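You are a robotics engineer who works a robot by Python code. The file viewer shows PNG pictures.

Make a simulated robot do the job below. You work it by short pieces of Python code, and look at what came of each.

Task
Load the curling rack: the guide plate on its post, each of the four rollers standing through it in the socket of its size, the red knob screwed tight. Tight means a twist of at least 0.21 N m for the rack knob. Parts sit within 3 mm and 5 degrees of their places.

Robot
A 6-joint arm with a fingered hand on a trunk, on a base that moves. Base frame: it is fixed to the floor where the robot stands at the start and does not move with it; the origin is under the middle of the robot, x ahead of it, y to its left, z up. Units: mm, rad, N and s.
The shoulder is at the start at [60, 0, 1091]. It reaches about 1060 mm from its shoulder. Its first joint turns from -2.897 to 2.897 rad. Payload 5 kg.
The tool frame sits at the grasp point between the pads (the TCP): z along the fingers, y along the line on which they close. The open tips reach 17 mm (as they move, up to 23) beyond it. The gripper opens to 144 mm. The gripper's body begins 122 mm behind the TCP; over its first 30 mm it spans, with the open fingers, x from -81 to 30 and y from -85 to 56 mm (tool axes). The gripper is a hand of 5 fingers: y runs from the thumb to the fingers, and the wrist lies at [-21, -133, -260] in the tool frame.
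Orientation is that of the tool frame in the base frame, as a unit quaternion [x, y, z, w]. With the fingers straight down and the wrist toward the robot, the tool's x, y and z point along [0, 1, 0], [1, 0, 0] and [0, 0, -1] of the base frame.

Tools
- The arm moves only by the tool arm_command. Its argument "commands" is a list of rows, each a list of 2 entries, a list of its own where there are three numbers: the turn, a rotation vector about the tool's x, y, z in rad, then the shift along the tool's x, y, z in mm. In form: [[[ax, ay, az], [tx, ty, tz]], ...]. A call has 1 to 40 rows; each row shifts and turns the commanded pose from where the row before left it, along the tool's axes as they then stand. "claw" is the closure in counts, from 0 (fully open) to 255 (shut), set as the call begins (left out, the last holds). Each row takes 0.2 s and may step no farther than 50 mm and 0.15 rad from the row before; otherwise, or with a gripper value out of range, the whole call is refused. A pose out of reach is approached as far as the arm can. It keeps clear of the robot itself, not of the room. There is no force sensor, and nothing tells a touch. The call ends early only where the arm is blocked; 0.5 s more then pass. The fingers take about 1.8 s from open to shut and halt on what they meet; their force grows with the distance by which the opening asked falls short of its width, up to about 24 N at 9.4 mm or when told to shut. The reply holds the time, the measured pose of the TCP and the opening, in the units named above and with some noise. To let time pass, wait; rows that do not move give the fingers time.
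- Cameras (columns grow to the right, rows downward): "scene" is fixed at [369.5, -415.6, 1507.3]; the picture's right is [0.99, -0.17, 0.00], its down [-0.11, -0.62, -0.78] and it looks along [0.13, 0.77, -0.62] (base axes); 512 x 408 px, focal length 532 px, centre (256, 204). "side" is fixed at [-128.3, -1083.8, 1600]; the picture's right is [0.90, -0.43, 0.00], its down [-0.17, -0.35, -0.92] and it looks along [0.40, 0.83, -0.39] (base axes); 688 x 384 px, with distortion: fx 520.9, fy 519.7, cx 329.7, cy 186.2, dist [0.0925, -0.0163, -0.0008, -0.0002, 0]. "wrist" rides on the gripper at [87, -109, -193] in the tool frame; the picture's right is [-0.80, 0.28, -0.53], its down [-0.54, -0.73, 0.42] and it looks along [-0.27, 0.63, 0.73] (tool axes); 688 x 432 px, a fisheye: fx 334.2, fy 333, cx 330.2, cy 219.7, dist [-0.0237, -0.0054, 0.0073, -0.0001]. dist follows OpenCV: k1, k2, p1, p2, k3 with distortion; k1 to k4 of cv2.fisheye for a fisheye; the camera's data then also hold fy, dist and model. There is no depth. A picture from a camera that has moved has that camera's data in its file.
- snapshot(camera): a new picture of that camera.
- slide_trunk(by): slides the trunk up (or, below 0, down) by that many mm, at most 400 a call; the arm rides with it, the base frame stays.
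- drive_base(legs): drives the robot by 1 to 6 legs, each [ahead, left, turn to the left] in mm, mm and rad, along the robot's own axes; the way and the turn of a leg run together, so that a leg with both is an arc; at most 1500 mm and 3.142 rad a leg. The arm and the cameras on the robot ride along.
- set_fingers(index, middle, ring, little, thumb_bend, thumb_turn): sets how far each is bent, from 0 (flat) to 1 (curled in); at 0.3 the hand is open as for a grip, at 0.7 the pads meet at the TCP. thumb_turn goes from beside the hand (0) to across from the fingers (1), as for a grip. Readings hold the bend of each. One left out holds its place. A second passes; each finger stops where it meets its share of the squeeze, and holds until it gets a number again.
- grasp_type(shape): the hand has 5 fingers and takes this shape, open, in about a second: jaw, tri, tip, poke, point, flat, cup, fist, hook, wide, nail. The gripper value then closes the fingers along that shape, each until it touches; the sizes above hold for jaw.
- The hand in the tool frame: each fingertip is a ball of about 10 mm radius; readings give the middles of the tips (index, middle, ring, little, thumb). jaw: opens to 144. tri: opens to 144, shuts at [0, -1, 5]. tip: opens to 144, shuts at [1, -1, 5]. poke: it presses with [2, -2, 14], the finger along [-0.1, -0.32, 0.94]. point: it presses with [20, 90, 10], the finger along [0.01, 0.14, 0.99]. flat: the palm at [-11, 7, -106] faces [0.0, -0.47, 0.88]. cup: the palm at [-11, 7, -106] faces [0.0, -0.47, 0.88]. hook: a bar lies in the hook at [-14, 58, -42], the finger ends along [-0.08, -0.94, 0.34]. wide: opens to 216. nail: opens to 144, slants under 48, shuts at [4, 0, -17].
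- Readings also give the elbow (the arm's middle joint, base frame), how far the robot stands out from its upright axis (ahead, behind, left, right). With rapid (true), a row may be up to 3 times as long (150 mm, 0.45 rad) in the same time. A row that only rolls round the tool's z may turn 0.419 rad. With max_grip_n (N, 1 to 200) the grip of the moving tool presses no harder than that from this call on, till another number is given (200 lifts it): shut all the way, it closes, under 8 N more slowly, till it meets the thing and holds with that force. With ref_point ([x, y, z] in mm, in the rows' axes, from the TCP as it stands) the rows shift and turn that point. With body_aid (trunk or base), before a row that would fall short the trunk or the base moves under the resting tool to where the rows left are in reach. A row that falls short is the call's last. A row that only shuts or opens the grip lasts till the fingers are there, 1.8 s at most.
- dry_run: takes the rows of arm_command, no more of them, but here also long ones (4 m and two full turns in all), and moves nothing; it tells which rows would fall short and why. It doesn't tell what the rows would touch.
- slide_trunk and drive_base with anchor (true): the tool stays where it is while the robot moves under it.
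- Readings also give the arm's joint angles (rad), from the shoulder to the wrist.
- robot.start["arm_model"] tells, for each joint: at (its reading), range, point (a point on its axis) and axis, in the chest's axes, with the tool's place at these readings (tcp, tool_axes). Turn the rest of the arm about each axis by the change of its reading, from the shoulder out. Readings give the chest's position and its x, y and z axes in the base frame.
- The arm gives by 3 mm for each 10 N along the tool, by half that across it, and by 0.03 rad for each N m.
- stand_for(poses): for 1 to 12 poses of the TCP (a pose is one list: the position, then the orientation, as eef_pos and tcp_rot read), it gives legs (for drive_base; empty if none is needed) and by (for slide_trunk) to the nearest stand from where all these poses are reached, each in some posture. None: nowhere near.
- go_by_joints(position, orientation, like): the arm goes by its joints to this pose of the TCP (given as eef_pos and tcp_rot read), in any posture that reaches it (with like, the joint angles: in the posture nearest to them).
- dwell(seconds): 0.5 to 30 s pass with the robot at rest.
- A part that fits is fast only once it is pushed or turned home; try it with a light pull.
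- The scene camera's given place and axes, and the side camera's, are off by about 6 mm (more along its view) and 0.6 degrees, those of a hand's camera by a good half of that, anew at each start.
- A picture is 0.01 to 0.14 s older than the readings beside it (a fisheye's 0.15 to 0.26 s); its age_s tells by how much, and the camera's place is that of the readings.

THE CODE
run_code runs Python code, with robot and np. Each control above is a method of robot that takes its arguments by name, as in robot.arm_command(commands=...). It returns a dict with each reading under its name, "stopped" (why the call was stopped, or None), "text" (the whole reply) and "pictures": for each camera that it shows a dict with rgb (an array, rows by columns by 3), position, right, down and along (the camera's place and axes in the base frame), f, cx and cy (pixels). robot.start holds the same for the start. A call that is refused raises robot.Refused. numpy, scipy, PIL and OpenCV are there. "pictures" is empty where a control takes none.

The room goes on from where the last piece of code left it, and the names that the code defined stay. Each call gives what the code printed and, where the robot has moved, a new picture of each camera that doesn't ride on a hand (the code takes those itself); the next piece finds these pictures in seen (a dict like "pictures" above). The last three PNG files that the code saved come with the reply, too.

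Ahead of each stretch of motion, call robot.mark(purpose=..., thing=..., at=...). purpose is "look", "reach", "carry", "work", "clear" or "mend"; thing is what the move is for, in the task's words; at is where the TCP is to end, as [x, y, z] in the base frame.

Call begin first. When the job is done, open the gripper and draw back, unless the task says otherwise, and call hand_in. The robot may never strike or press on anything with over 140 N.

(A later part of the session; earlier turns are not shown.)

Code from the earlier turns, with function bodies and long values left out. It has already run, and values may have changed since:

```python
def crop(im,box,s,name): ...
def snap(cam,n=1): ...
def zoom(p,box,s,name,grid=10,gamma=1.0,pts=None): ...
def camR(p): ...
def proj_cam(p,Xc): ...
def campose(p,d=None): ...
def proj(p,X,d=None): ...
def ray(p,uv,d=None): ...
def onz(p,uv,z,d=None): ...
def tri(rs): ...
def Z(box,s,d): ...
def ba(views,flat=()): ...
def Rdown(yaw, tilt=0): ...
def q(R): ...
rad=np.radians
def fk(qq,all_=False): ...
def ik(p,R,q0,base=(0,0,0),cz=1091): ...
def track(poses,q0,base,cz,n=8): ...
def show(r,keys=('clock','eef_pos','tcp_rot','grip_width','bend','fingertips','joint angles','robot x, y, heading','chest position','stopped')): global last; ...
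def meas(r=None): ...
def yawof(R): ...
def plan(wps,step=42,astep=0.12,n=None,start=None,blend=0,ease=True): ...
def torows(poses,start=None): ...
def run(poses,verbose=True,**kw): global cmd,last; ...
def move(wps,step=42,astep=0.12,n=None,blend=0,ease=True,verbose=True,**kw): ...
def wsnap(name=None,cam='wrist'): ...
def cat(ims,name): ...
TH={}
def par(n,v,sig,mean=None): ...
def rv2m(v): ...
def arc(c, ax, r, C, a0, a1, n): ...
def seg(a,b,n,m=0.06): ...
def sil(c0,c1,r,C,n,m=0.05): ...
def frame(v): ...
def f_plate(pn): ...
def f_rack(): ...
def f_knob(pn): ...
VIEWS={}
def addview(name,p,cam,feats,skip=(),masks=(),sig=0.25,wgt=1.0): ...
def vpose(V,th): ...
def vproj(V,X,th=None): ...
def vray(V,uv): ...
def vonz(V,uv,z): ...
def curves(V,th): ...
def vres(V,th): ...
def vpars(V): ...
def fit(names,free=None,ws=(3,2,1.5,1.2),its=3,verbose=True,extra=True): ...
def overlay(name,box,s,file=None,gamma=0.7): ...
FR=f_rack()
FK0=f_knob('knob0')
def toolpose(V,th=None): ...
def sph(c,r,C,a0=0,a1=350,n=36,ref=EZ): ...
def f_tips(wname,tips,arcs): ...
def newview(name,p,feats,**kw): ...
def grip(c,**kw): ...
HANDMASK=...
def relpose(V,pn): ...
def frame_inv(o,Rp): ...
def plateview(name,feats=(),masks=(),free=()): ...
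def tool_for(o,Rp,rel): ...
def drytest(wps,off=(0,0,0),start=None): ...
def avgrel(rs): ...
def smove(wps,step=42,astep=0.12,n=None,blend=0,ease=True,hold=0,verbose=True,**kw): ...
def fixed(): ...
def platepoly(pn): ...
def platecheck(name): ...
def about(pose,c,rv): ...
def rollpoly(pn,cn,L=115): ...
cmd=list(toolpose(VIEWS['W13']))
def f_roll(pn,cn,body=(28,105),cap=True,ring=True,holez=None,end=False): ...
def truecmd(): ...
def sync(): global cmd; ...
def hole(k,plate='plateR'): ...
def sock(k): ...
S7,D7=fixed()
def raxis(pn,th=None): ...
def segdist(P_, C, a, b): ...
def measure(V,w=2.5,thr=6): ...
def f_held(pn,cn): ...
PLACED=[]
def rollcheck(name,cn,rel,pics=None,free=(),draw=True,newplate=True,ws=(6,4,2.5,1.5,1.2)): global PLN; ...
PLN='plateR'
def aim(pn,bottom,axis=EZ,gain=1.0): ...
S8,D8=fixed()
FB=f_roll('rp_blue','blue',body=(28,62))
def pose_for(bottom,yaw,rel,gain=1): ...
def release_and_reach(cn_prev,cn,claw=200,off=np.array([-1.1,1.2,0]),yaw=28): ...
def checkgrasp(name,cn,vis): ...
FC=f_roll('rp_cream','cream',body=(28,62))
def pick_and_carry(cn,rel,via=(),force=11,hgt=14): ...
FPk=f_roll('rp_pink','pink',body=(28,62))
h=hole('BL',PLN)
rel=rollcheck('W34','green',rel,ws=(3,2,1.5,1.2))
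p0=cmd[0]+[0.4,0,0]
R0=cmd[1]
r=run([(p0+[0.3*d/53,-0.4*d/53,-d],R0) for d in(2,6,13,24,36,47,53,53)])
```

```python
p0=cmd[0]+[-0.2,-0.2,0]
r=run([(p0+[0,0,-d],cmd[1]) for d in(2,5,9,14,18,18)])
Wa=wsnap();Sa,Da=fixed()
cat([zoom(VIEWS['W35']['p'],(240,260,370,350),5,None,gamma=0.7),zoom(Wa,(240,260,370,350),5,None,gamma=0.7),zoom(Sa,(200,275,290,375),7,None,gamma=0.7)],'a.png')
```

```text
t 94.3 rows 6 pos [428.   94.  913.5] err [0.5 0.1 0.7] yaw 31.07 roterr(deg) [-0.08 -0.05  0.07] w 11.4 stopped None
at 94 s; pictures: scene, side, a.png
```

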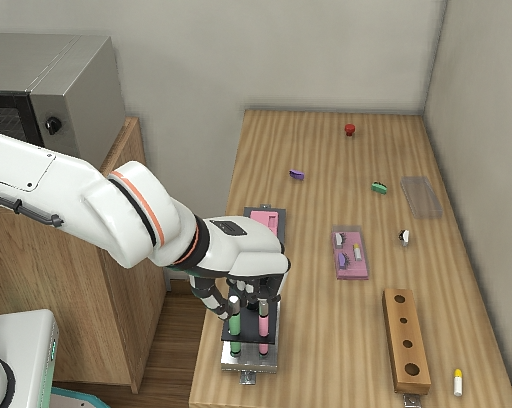

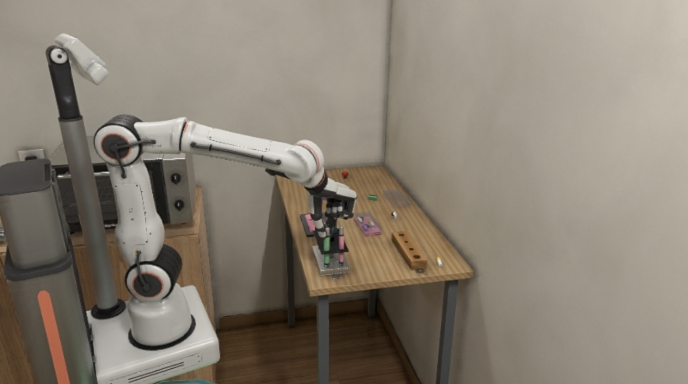

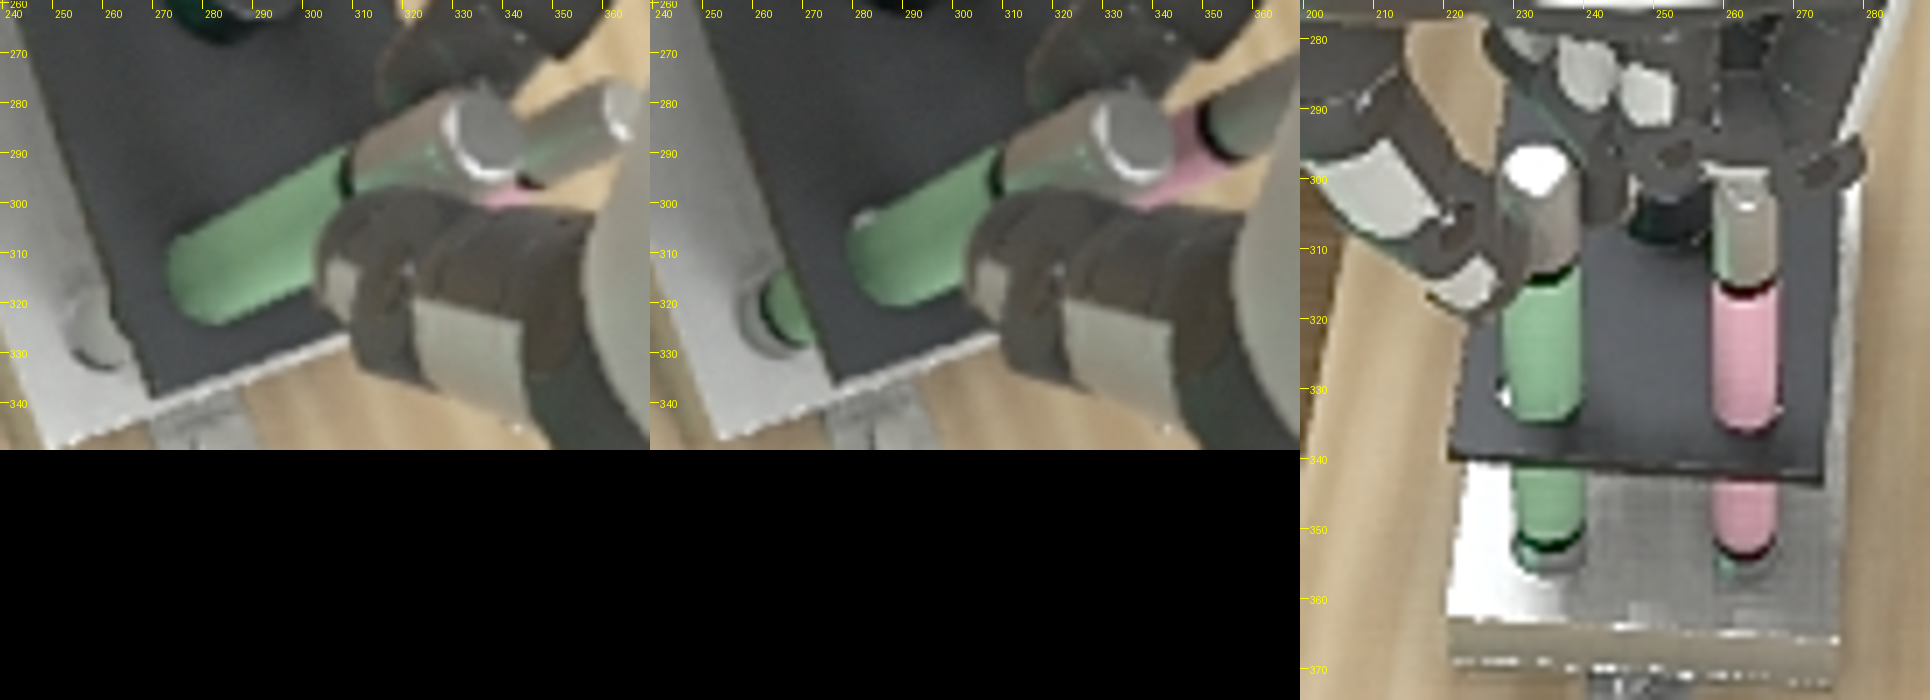

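```python
sync()
robot.mark(purpose='clear',thing='green roller',at=[428,95,960])
p0=cmd[0].copy();R0=cmd[1].copy()
r=run([(p0,R0)]*2+[(p0+[0,0,6],R0),(p0+[0,0,22],R0),(p0+[0,0,40],R0),(p0+[8,12,56],R0),(p0+[12,18,60],R0)],claw=185);show(r,('fingertips',))
W36=wsnap('b.png');S11,D11=fixed()
cat([zoom(S11,(180,190,310,380),6,None,gamma=0.7),zoom(D11,(295,175,375,285),10,None,gamma=0.7)],'a.png')
```

```text
t 97.0 rows 7 pos [437.8 114.3 972.6] err [-2.   2.1 -0.4] yaw 30.92 roterr(deg) [-0.41  0.03 -0.08] w 40.0 stopped None
fingertips [[0.2, 29.6, 6.1], [-12.7, -5.6, -69.0], [-35.8, -9.5, -77.2], [-50.8, -12.1, -87.0], [0.5, -31.3, 3.8]]
at 97 s; pictures: scene, side, b.png, a.png
```

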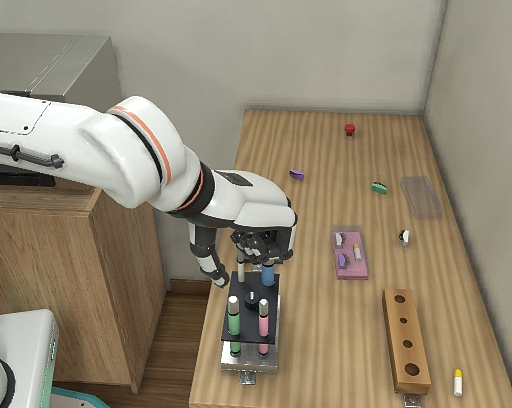

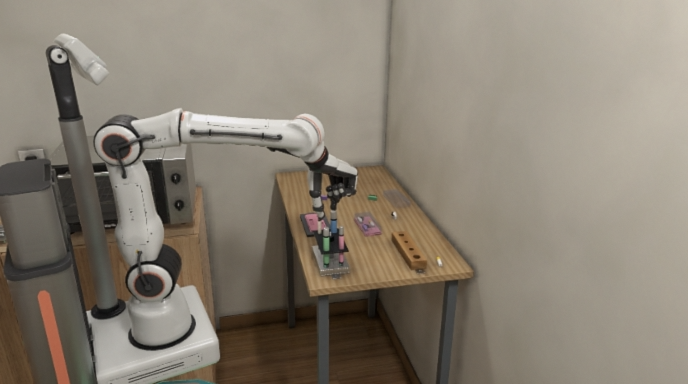

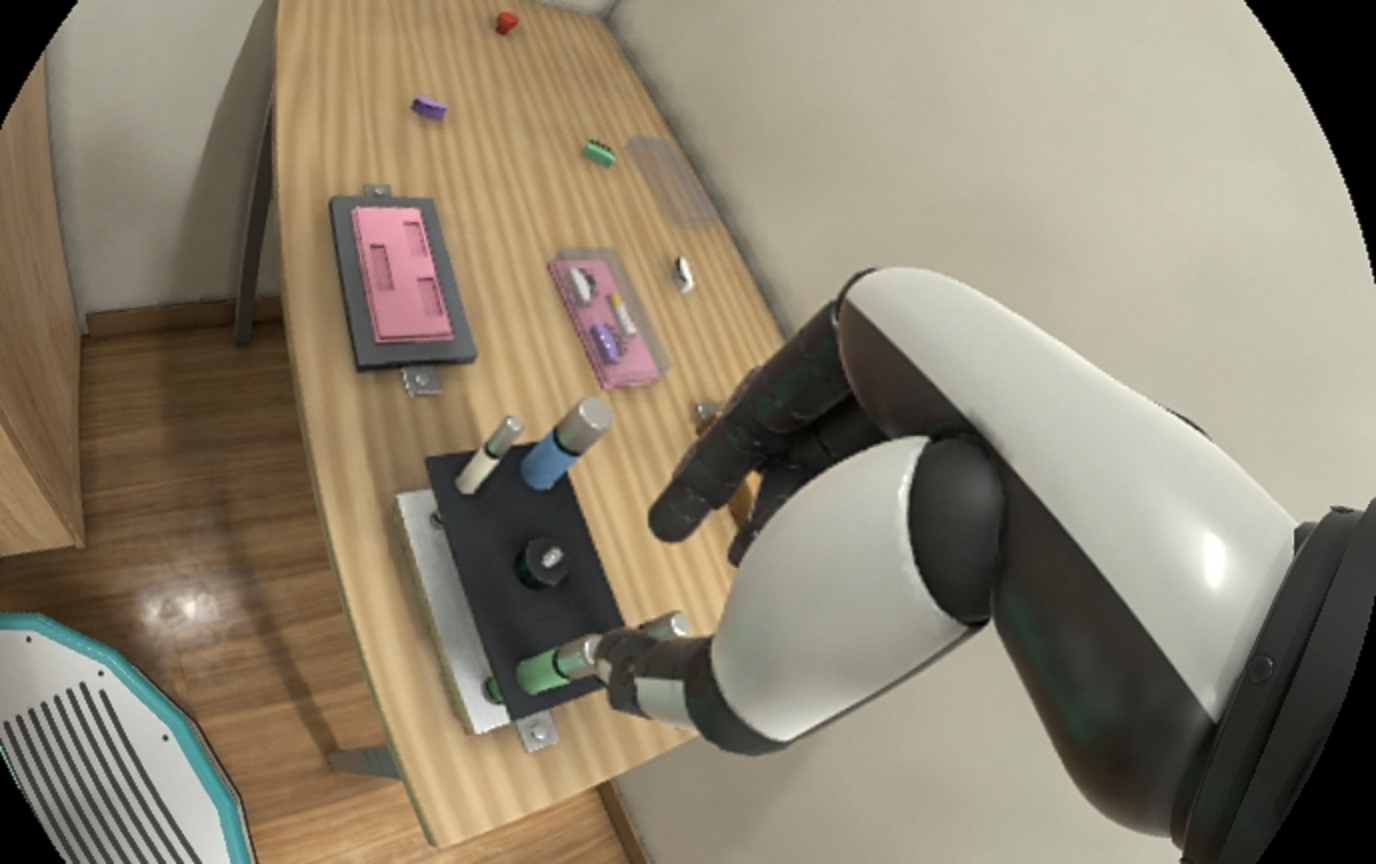

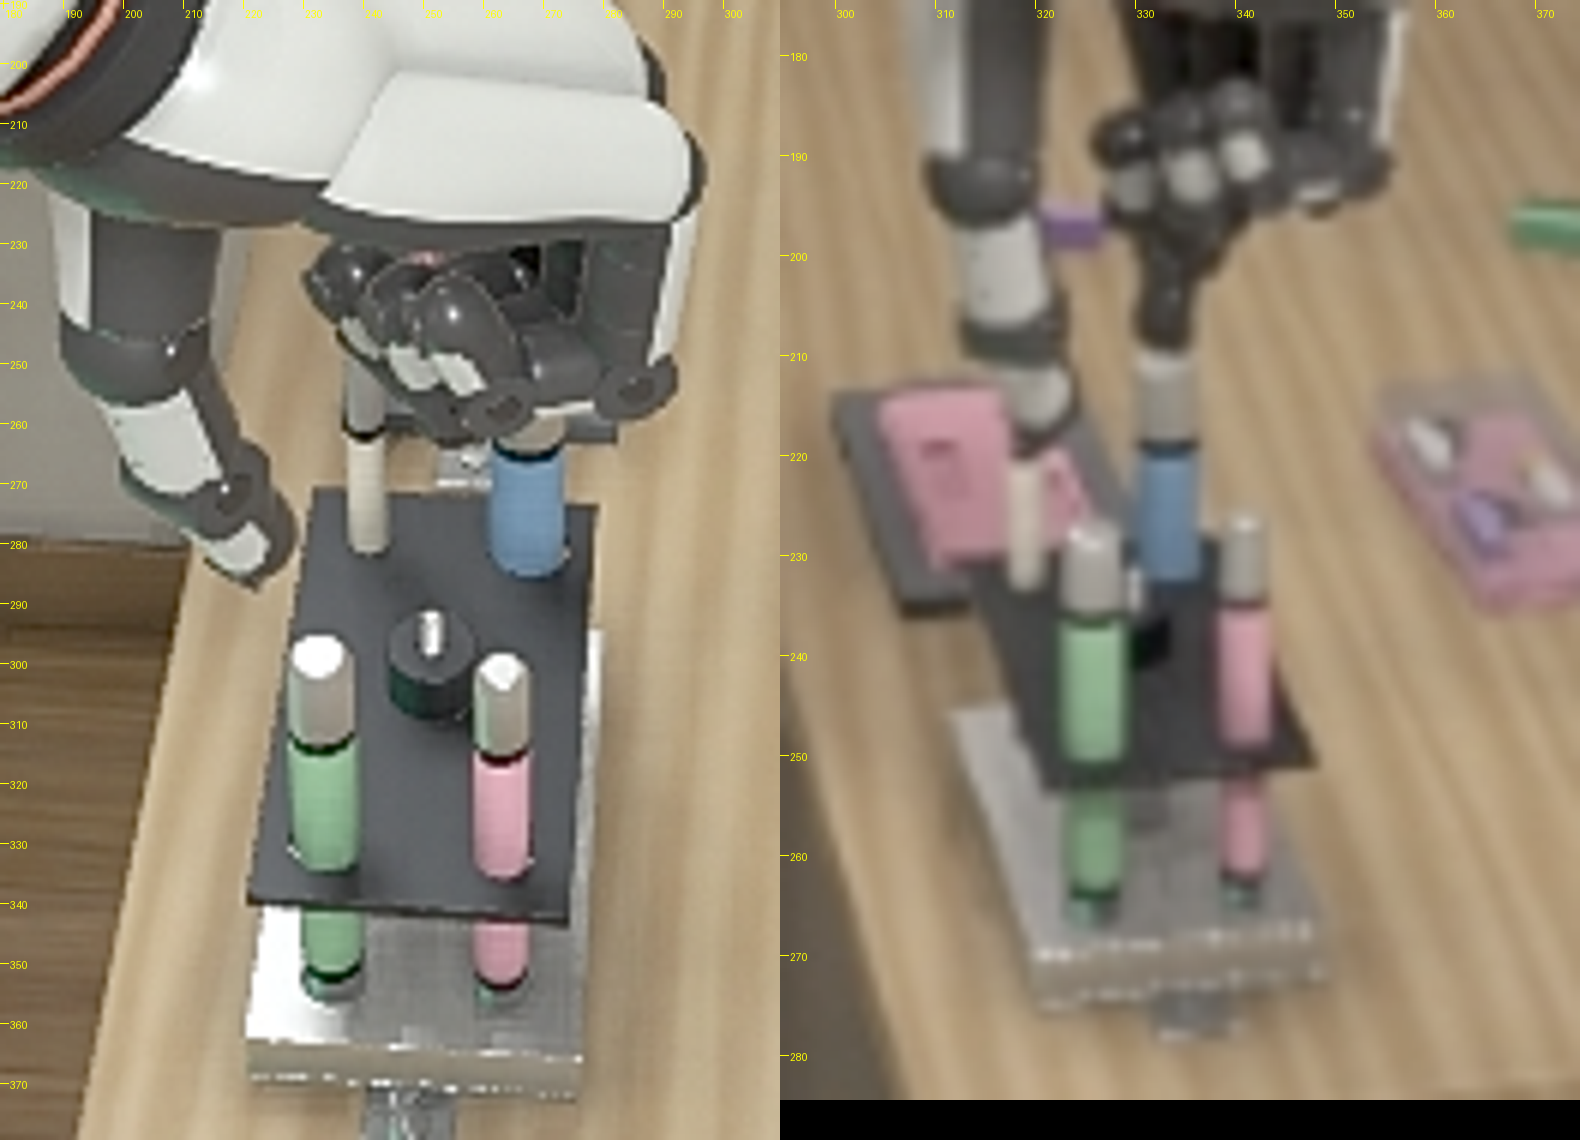

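```python
newview('W36',W36,[f_plate(PLN),FR,FB,FC],skip=['bore','stud','post','rs1','rs3','re1'],masks=HANDMASK)
VIEWS['W36']['occ3']=dict(plate=PLN,rollers=PLACED)
fit(['W36'],free=['v_W36'],extra=False)
par('rp_green',np.r_[sock('BL')[:2],922,0,0],[1,1,6,.005,.005]);FG=f_roll('rp_green','green',body=(28,62))
addview('S11',S11,'scene',[FG,FPk]);addview('D11',D11,'side',[FG,FPk],sig=.4)
fit(['S11','D11'],free=['rp_green'],ws=(3,2,1.5,1.2),extra=False)
def onx(Vn,Wn,uv,x):
    p,R=toolpose(VIEWS[Wn]);t,v=vray(VIEWS[Vn],uv);t=R.T@(t-p);v=R.T@v;return (t+v*(x-t[0])/v[0]).round(0)
u=Z((180,190),6,dict(lPIP=(637,392),lDIP=(507,412),ltip=(460,315),tIP=(235,490),tMCP=(150,360),ttip=(255,540)))
for k,x in dict(lPIP=-64,lDIP=-61,ltip=-51,tIP=-9,tMCP=-5,ttip=0).items(): print(k,onx('S11','W36',u[k],x))
p,R=toolpose(VIEWS['W36']);print('tri lPIP',R.T@(tri([vray(VIEWS['S11'],u['lPIP']),vray(VIEWS['D11'],(353,192.5))])-p))
print('S7 joint',[onx('SW16','W16',(291,219),x) for x in(-21,-45,-64)],[onx('SW16','W16',(247,202),x) for x in(-9,)],[onx('SW16','W16',(305,200),x) for x in(-21,-45,-64)])
print('S1',[onx('S1','W3',uv,-21) for uv in((371,146),(382,129))],[onx('S1','W3',uv,-62) for uv in((371,146),(351,135))])
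zoom(S7,(220,130,330,240),9,'a.png',gamma=0.6)
zoom(S8,(215,140,350,250),9,'b.png',gamma=0.6)
zoom(D7,(305,140,370,205),14,'c.png',gamma=0.6)
```

```text
W36 n 110 med|r| 0.33; 
S11 n 127 med|r| 0.10; D11 n 126 med|r| 0.10; 
rp_green [424.651  95.182 922.686   0.001   0.001] +- [0.191 0.583 0.675 0.005 0.004]
lPIP [-64.  30. -47.]
lDIP [-61.  -4. -62.]
ltip [-51.  -8. -86.]
tIP [ -9. -39. -22.]
tMCP [ -5. -55. -69.]
ttip [  0. -29.  10.]
tri lPIP [-73.324  20.722 -61.046]
S7 joint [array([-21.,  37.,  -8.]), array([-45.,  36., -29.]), array([-64.,  36., -45.])] [array([ -9., -28., -26.])] [array([-21.,  55., -44.]), array([-45.,  54., -63.]), array([-64.,  53., -78.])]
S1 [array([-21.,  56.,  -9.]), array([-21.,  74., -49.])] [array([-62.,  37., -37.]), array([-62.,  -9., -68.])]
at 97 s; pictures: a.png, b.png, c.png
```

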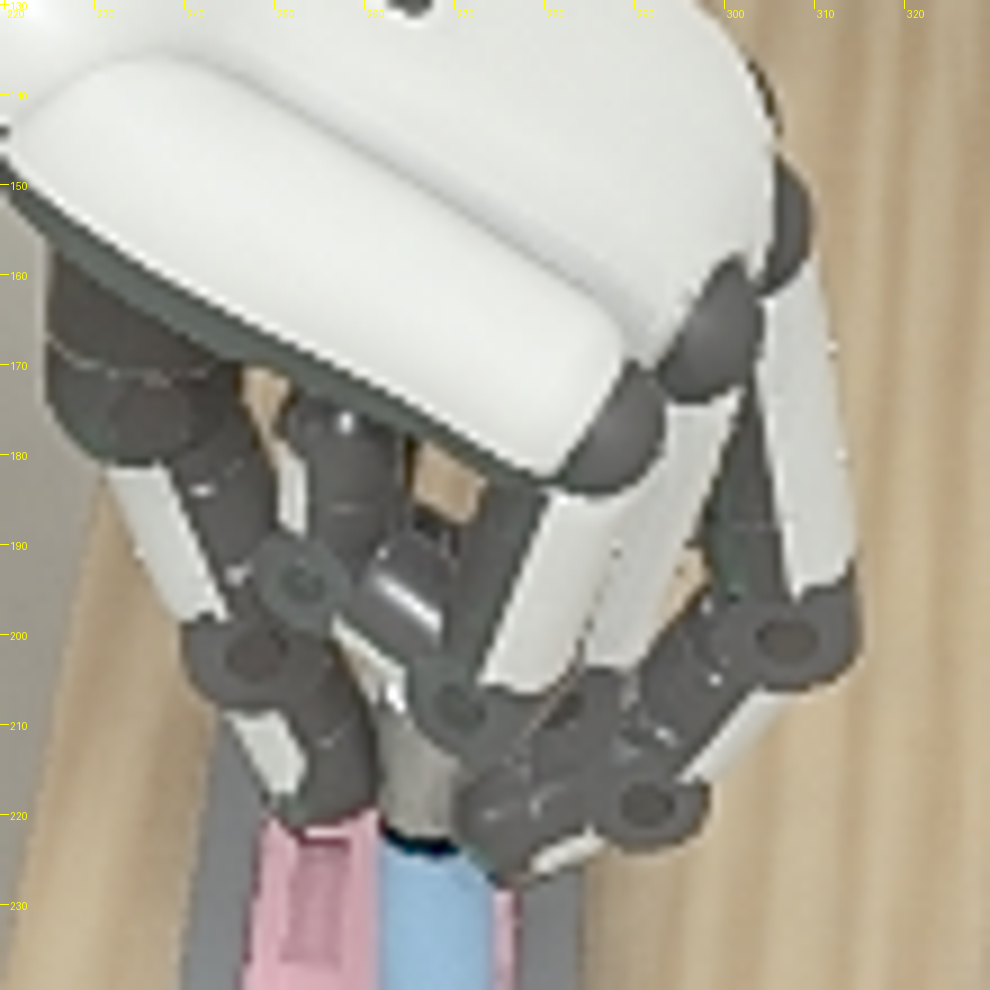

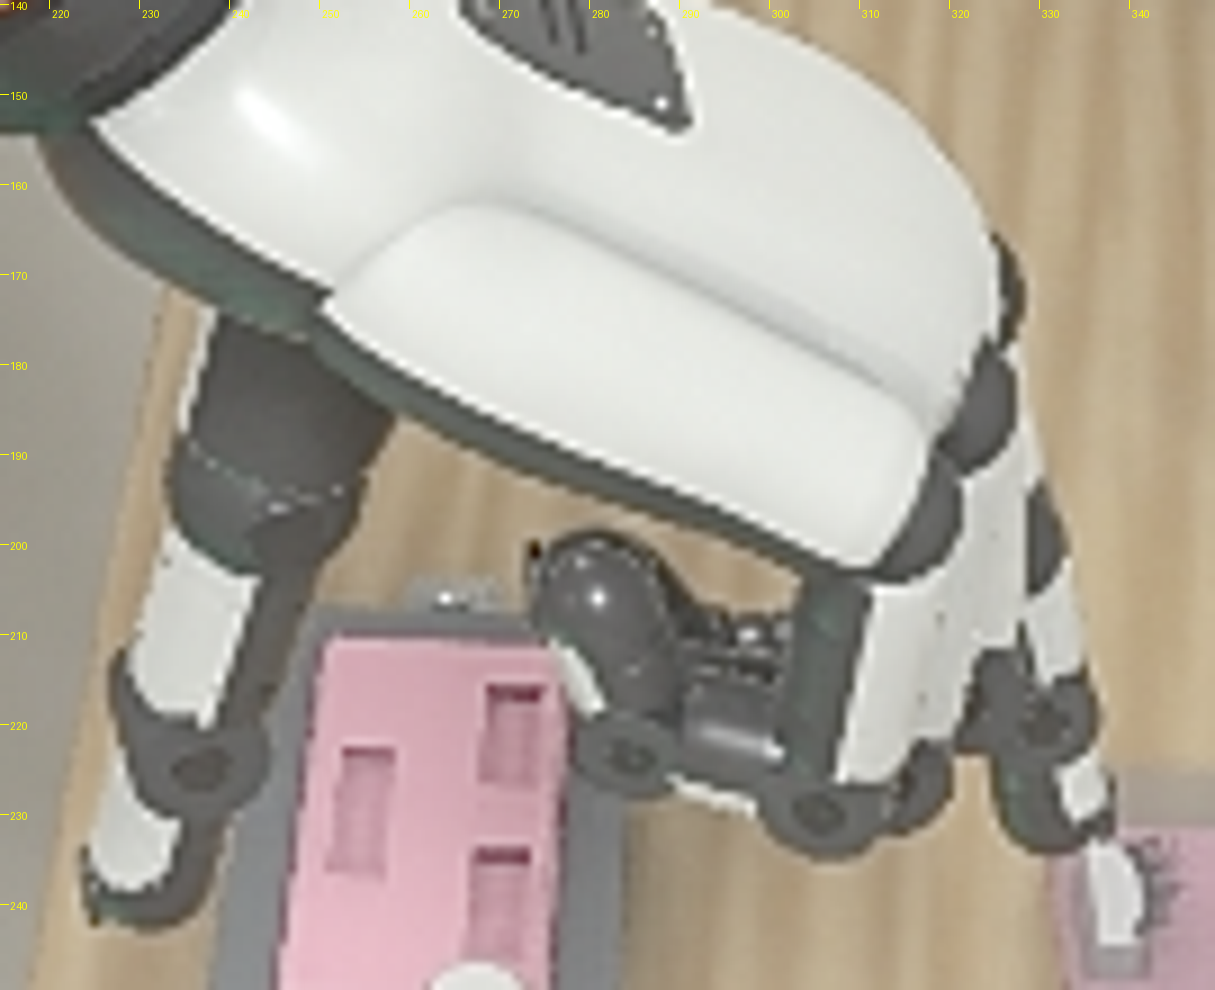

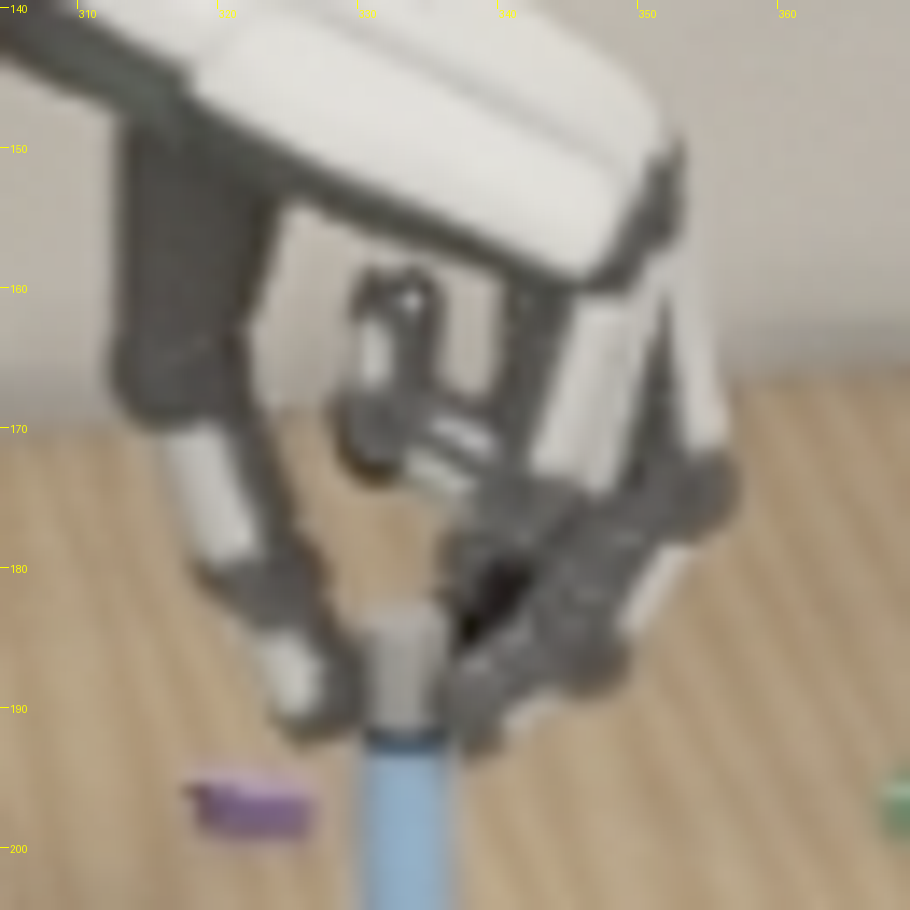

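```python
PLACED.append(('rp_green','green'))
sync(); Rk=Rdown(rad(30)); kt=TH['knob0'].copy()
off=np.array([-147,-72,0.])
print(drytest([(cmd[0]-off,cmd[1]),([780,680,900],Rk),(kt+[0,0,50],Rk),(kt,Rk)],off))
print(drytest([(cmd[0]-off,cmd[1]),([604,209,965],Rdown(rad(22)))],off))
```

```text
every row is in reach
every row is in reach
at 97 s; pictures: scene, side
```

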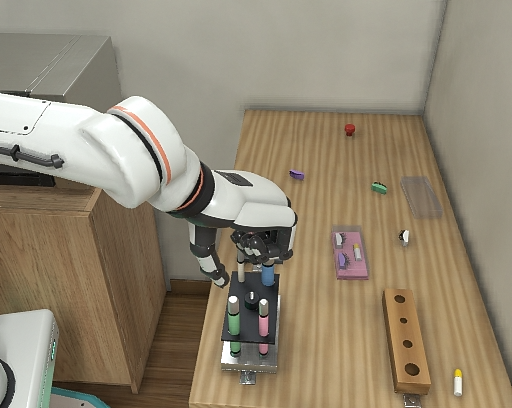

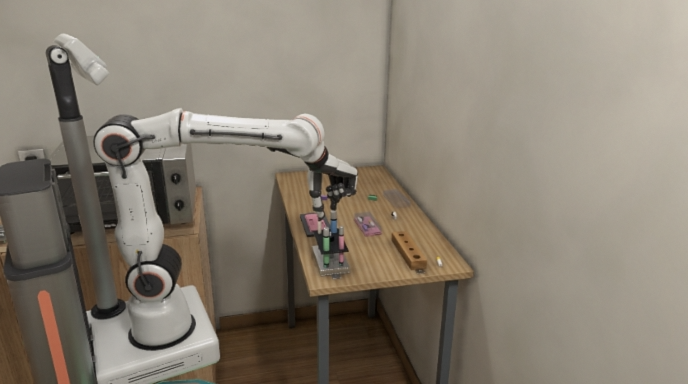

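```python
robot.mark(purpose='reach',thing='red knob',at=[809,723,804])
r=robot.drive_base(legs=[[146,70,0]]);show(r,('clock','eef_pos','robot x, y, heading','stopped'))
sync()
r=smove([([780,670,885],Rk),(kt+[0.5,-1,55],Rk),(kt+[0.5,-1,36],Rk)],step=45,blend=15,hold=1,claw=175);show(r,('fingertips','joint angles'))
W37=wsnap('b.png')
newview('W37',W37,[FK0],masks=[HANDMASK[0]])
fit(['W37'],free=['v_W37'],extra=False,ws=(4,3,2,1.5))
p,R=toolpose(VIEWS['W37']);print(p,p-cmd[0],TH['v_W37'],R.T@(kt-p))
overlay('W37',(260,240,370,340),9,'a.png')
```

```text
clock 98.7
eef_pos [582.8, 183.7, 972.6]
robot x, y, heading [51.8, 227.5, 0.007]
stopped None
t 102.6 rows 16 pos [808.8 723.  840.5] err [-0.2  1.1  0.8] yaw 30.00 roterr(deg) [ 0.04 -0.16 -0.  ] w 43.0 stopped None
fingertips [[0.1, 32.5, 5.9], [-12.1, -4.9, -66.4], [-35.8, -9.5, -77.2], [-50.8, -12.1, -87.0], [-0.4, -34.3, 4.2]]
joint angles [-0.6, 0.935, 0.0, 0.604, -0.363, 1.119, -0.202]
W37 n 26 med|r| 0.43; 
[807.957 724.423 840.205] [-1.093  2.481  0.534] [-0.652 -1.081  0.277  0.001 -0.001  0.   ] [-1.604 -0.311 36.532]
at 103 s; pictures: scene, side, b.png, a.png
```

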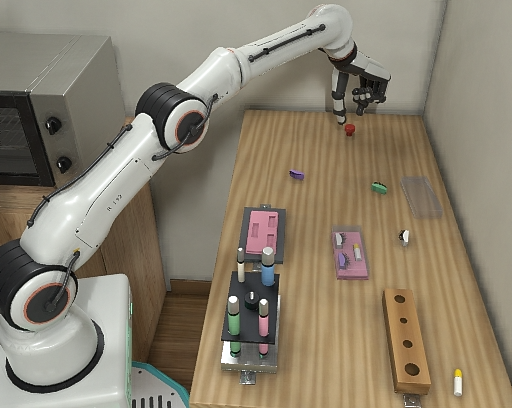

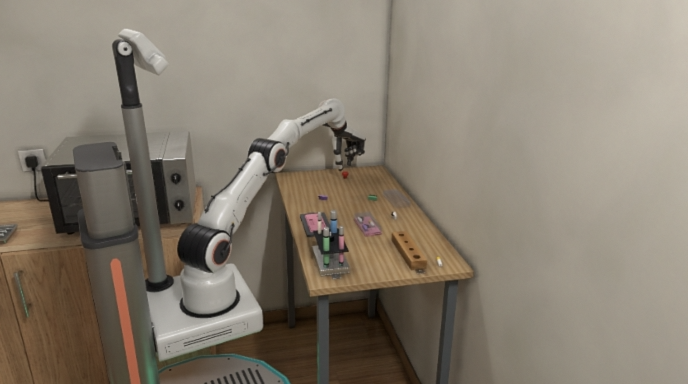

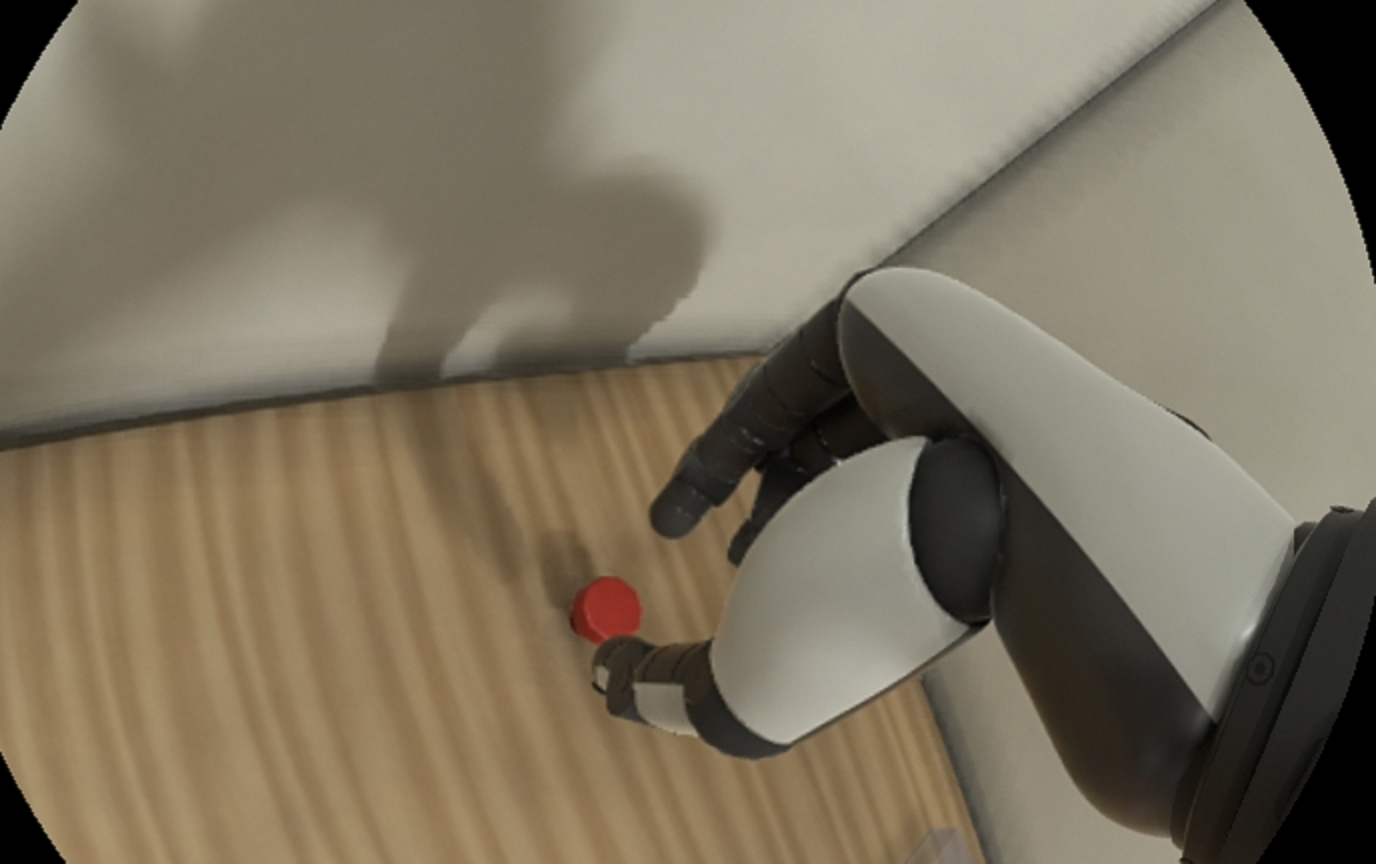

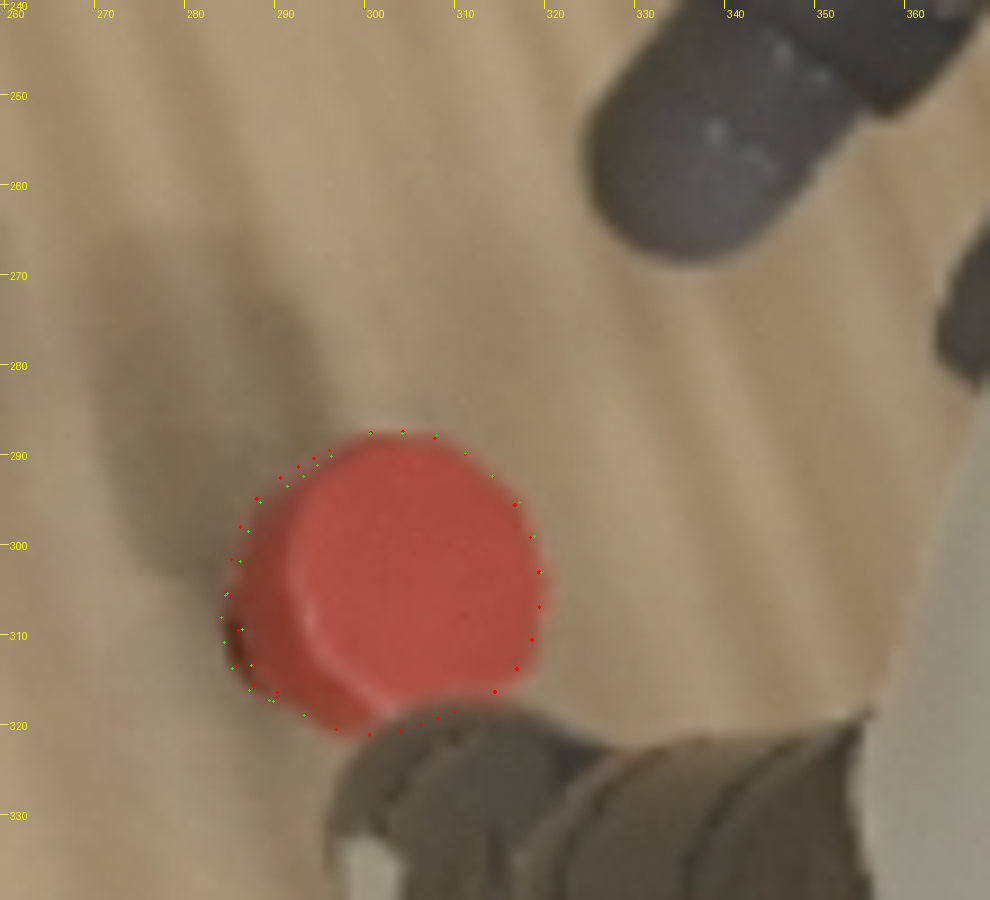

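```python
sync(); print(cmd[0],yawof(cmd[1]))
p,R=toolpose(VIEWS['W37']); d=R.T@(kt-p)-np.array([0.2,-0.3,0.0])
g=cmd[0]+R@d; print(d,g)
robot.mark(purpose='reach',thing='red knob',at=g.round().tolist())
r=smove([(np.r_[g[:2],g[2]+22],Rk),(g,Rk)],n=3,hold=2,claw=183);show(r,('fingertips',))
W38=wsnap();S12,D12=fixed()
newview('W38',W38,[FK0],masks=[HANDMASK[0]])
fit(['W38'],free=['v_W38'],extra=False,ws=(4,3,2,1.5))
p,R=toolpose(VIEWS['W38']);print(p,p-cmd[0],TH['v_W38'],'knob top in tool',R.T@(kt-p))
cat([overlay('W38',(270,235,380,340),8),zoom(S12,(320,90,385,150),10,None,gamma=0.7)],'a.png')
```

```text
[809.02  722.021 840.518] 29.995490959426707
[-1.804 -0.011 36.532] [809.973 720.516 803.984]
t 103.7 rows 5 pos [809.8 720.7 804.1] err [-0.2  0.2  0.1] yaw 30.00 roterr(deg) [-0.06 -0.1  -0.  ] w 39.0 stopped None
fingertips [[-0.7, 30.1, 6.8], [-12.1, -5.9, -67.9], [-34.6, -10.5, -77.7], [-52.2, -11.7, -88.0], [0.1, -31.7, 4.7]]
W38 n 28 med|r| 0.31; 
[808.789 722.24  802.78 ] [-1.184  1.724 -1.205] [-0.207 -0.928  0.24   0.001 -0.     0.   ] knob top in tool [ 0.727  0.142 -0.892]
at 104 s; pictures: scene, side, a.png
```

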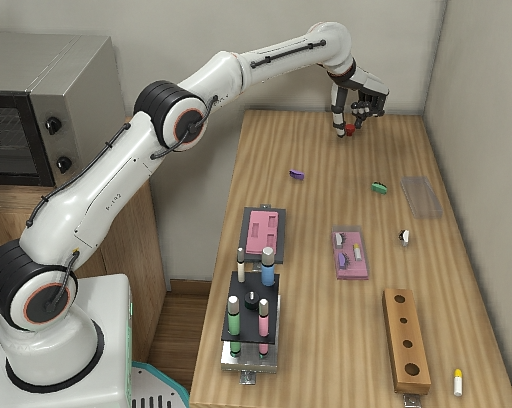

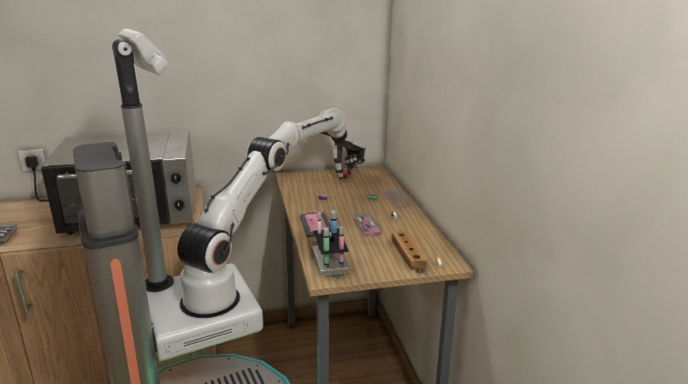

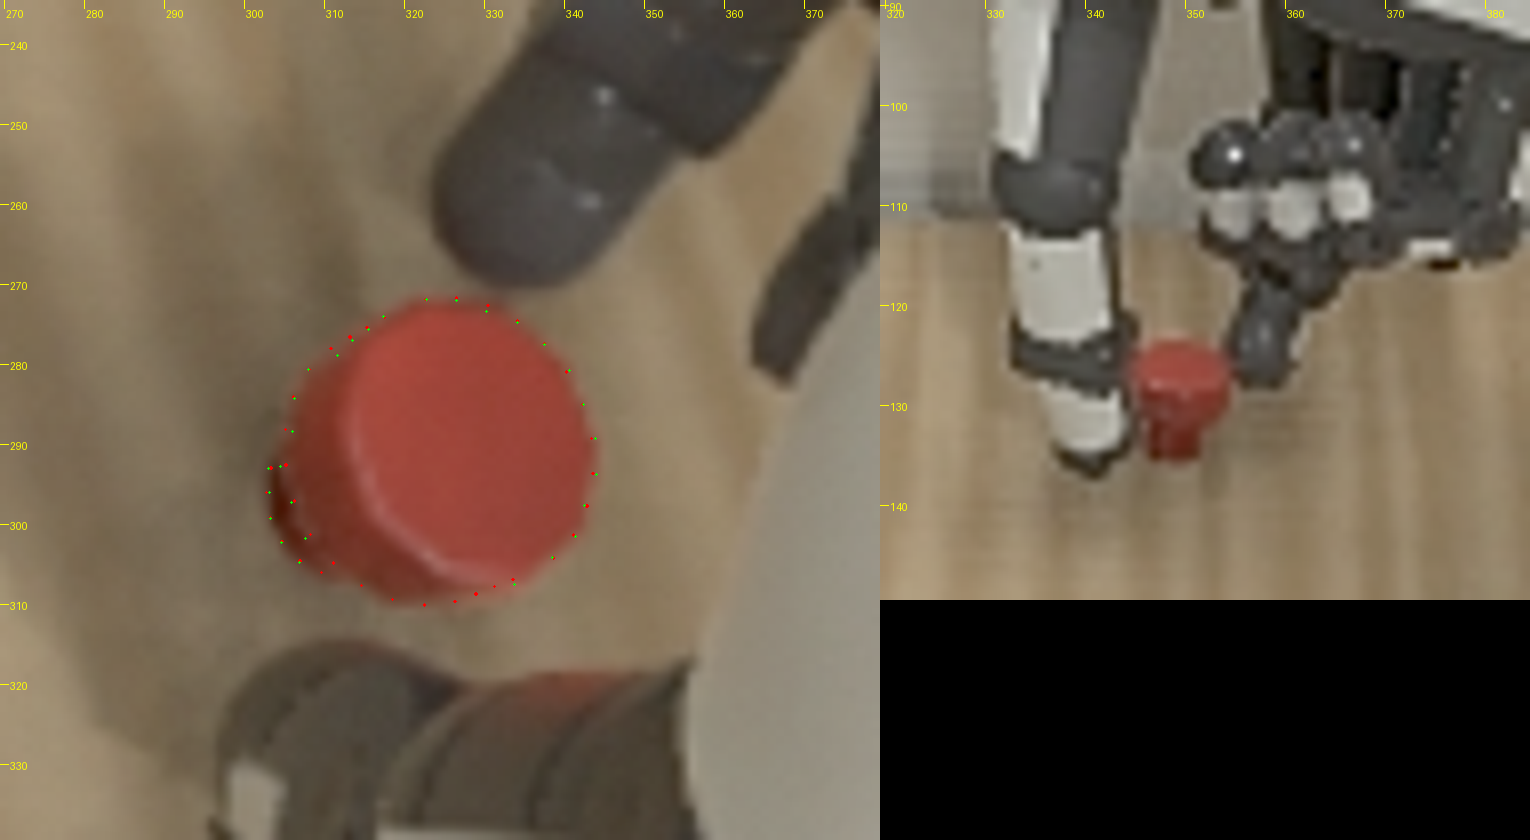

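```python
ps=(cmd[0]+[0,0,0.7],cmd[1])
r=run([ps]*5,claw=255,max_grip_n=10);show(r,('fingertips','bend'))
Wa=wsnap()
robot.mark(purpose='carry',thing='red knob',at=[459,139.5,903])
p0=cmd[0].copy()
r=smove([(p0+[0,0,25],Rk),(p0+[-10,-22,55],Rk)],step=22,blend=8,hold=1);show(r,('fingertips',))
W39=wsnap();S13,D13=fixed()
cat([zoom(Wa,(280,245,370,335),8,None,gamma=0.7),zoom(W39,(280,245,370,335),8,None,gamma=0.7),zoom(S13,(325,80,385,140),8,None,gamma=0.7)],'a.png')
```

```text
t 106.0 rows 5 pos [811.  720.8 804.6] err [ 1.   0.3 -0.1] yaw 30.00 roterr(deg) [-0.06 -0.1  -0.  ] w 20.3 stopped None
fingertips [[0.7, 19.0, 5.8], [-11.8, -4.7, -83.7], [-35.9, -6.9, -91.6], [-51.6, -8.0, -99.9], [-0.2, -23.9, 3.8]]
bend [0.64, 1.0, 1.0, 1.0, 0.63, 1.0]
t 107.5 rows 6 pos [800.6 698.2 858.7] err [ 0.6 -0.3 -1. ] yaw 30.00 roterr(deg) [ 0.  0. -0.] w 20.3 stopped None
fingertips [[0.7, 19.0, 5.8], [-11.7, -3.0, -84.0], [-35.4, -6.2, -92.7], [-51.6, -8.0, -99.9], [-0.2, -23.9, 3.8]]
at 108 s; pictures: scene, side, a.png
```

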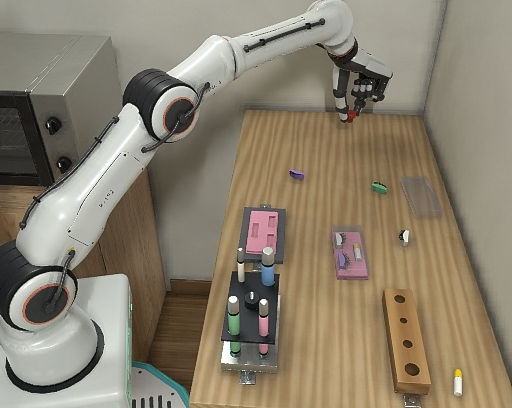

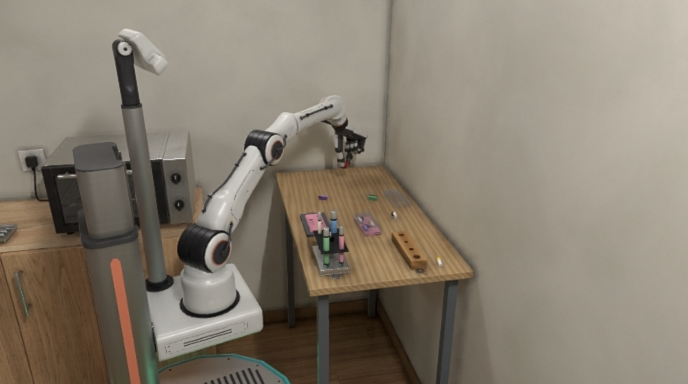

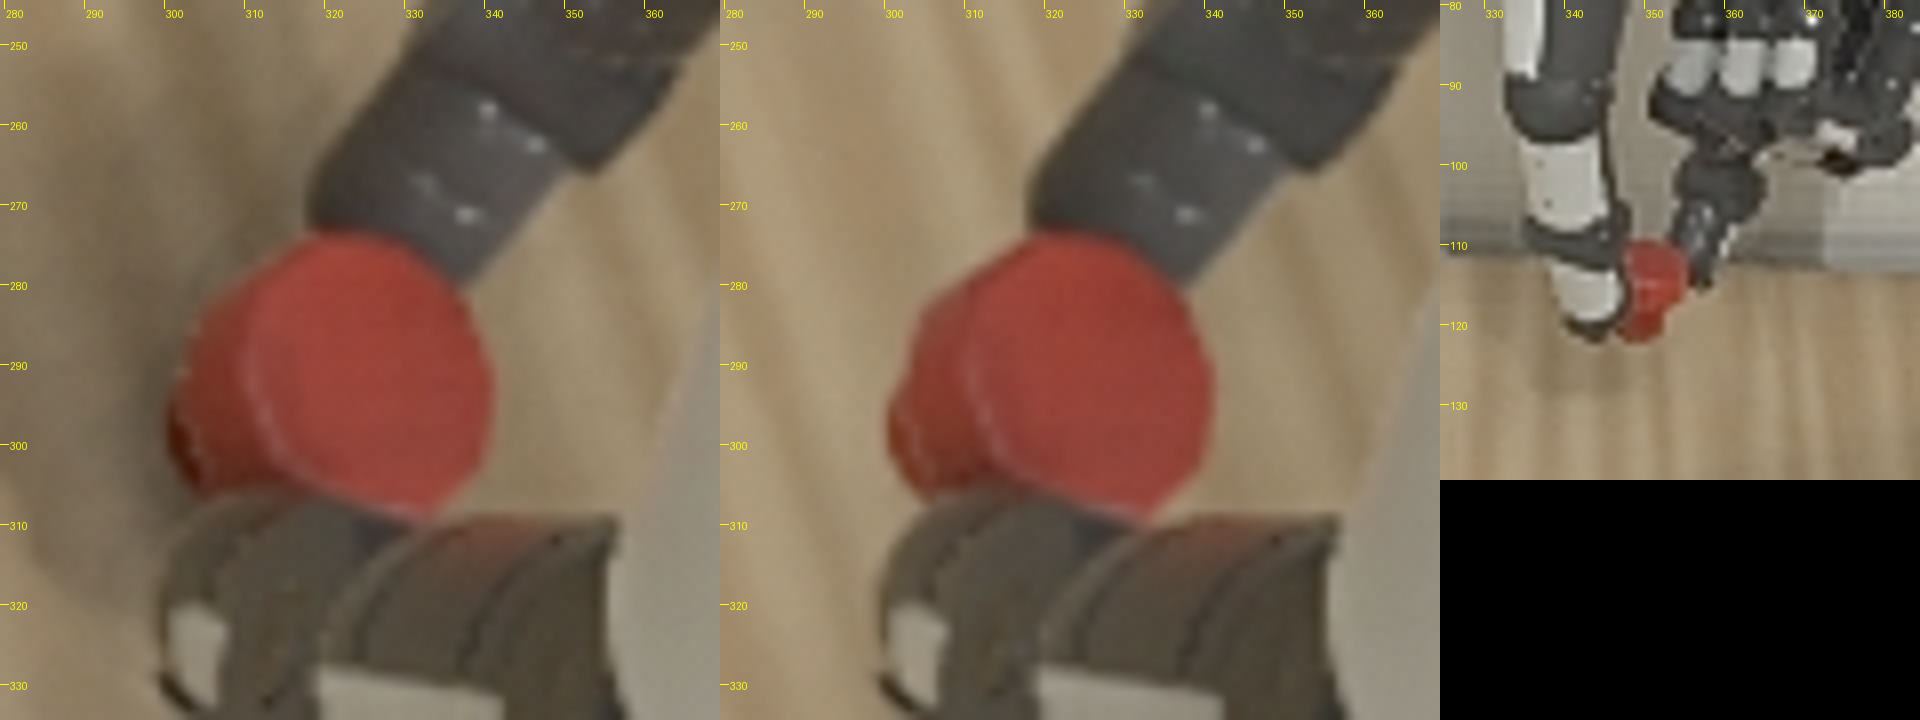

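```python
R20=Rdown(rad(20))
r=smove([([740,560,930],Rdown(rad(27))),([601,210,963],R20)],step=45,blend=20);show(r,('fingertips',))
r=robot.drive_base(legs=[[-141.5,-69,0]]);show(r,('clock','eef_pos','tcp_rot','grip_width','robot x, y, heading','stopped'))
sync();print(cmd[0],yawof(cmd[1]))
W40=wsnap('b.png');S14,D14=fixed()
cat([zoom(S14,(195,190,310,380),6,None,gamma=0.7),zoom(D14,(295,175,375,285),10,None,gamma=0.7)],'a.png')
```

```text
t 110.8 rows 14 pos [602.2 208.1 962.9] err [ 1.2 -1.9 -0.1] yaw 20.11 roterr(deg) [0.16 0.03 0.11] w 21.2 stopped None
fingertips [[0.7, 19.0, 5.8], [-11.7, -3.0, -84.0], [-35.4, -6.2, -92.7], [-51.6, -8.0, -99.9], [1.0, -24.3, 4.2]]
clock 112.3
eef_pos [463.2, 139.8, 962.6]
tcp_rot [0.573, 0.82, 0.0, 0.0]
grip_width 21.4
robot x, y, heading [-85.1, 157.8, 0.005]
stopped None
[463.868 139.377 963.08 ] 20.100956779134524
at 112 s; pictures: scene, side, b.png, a.png
```

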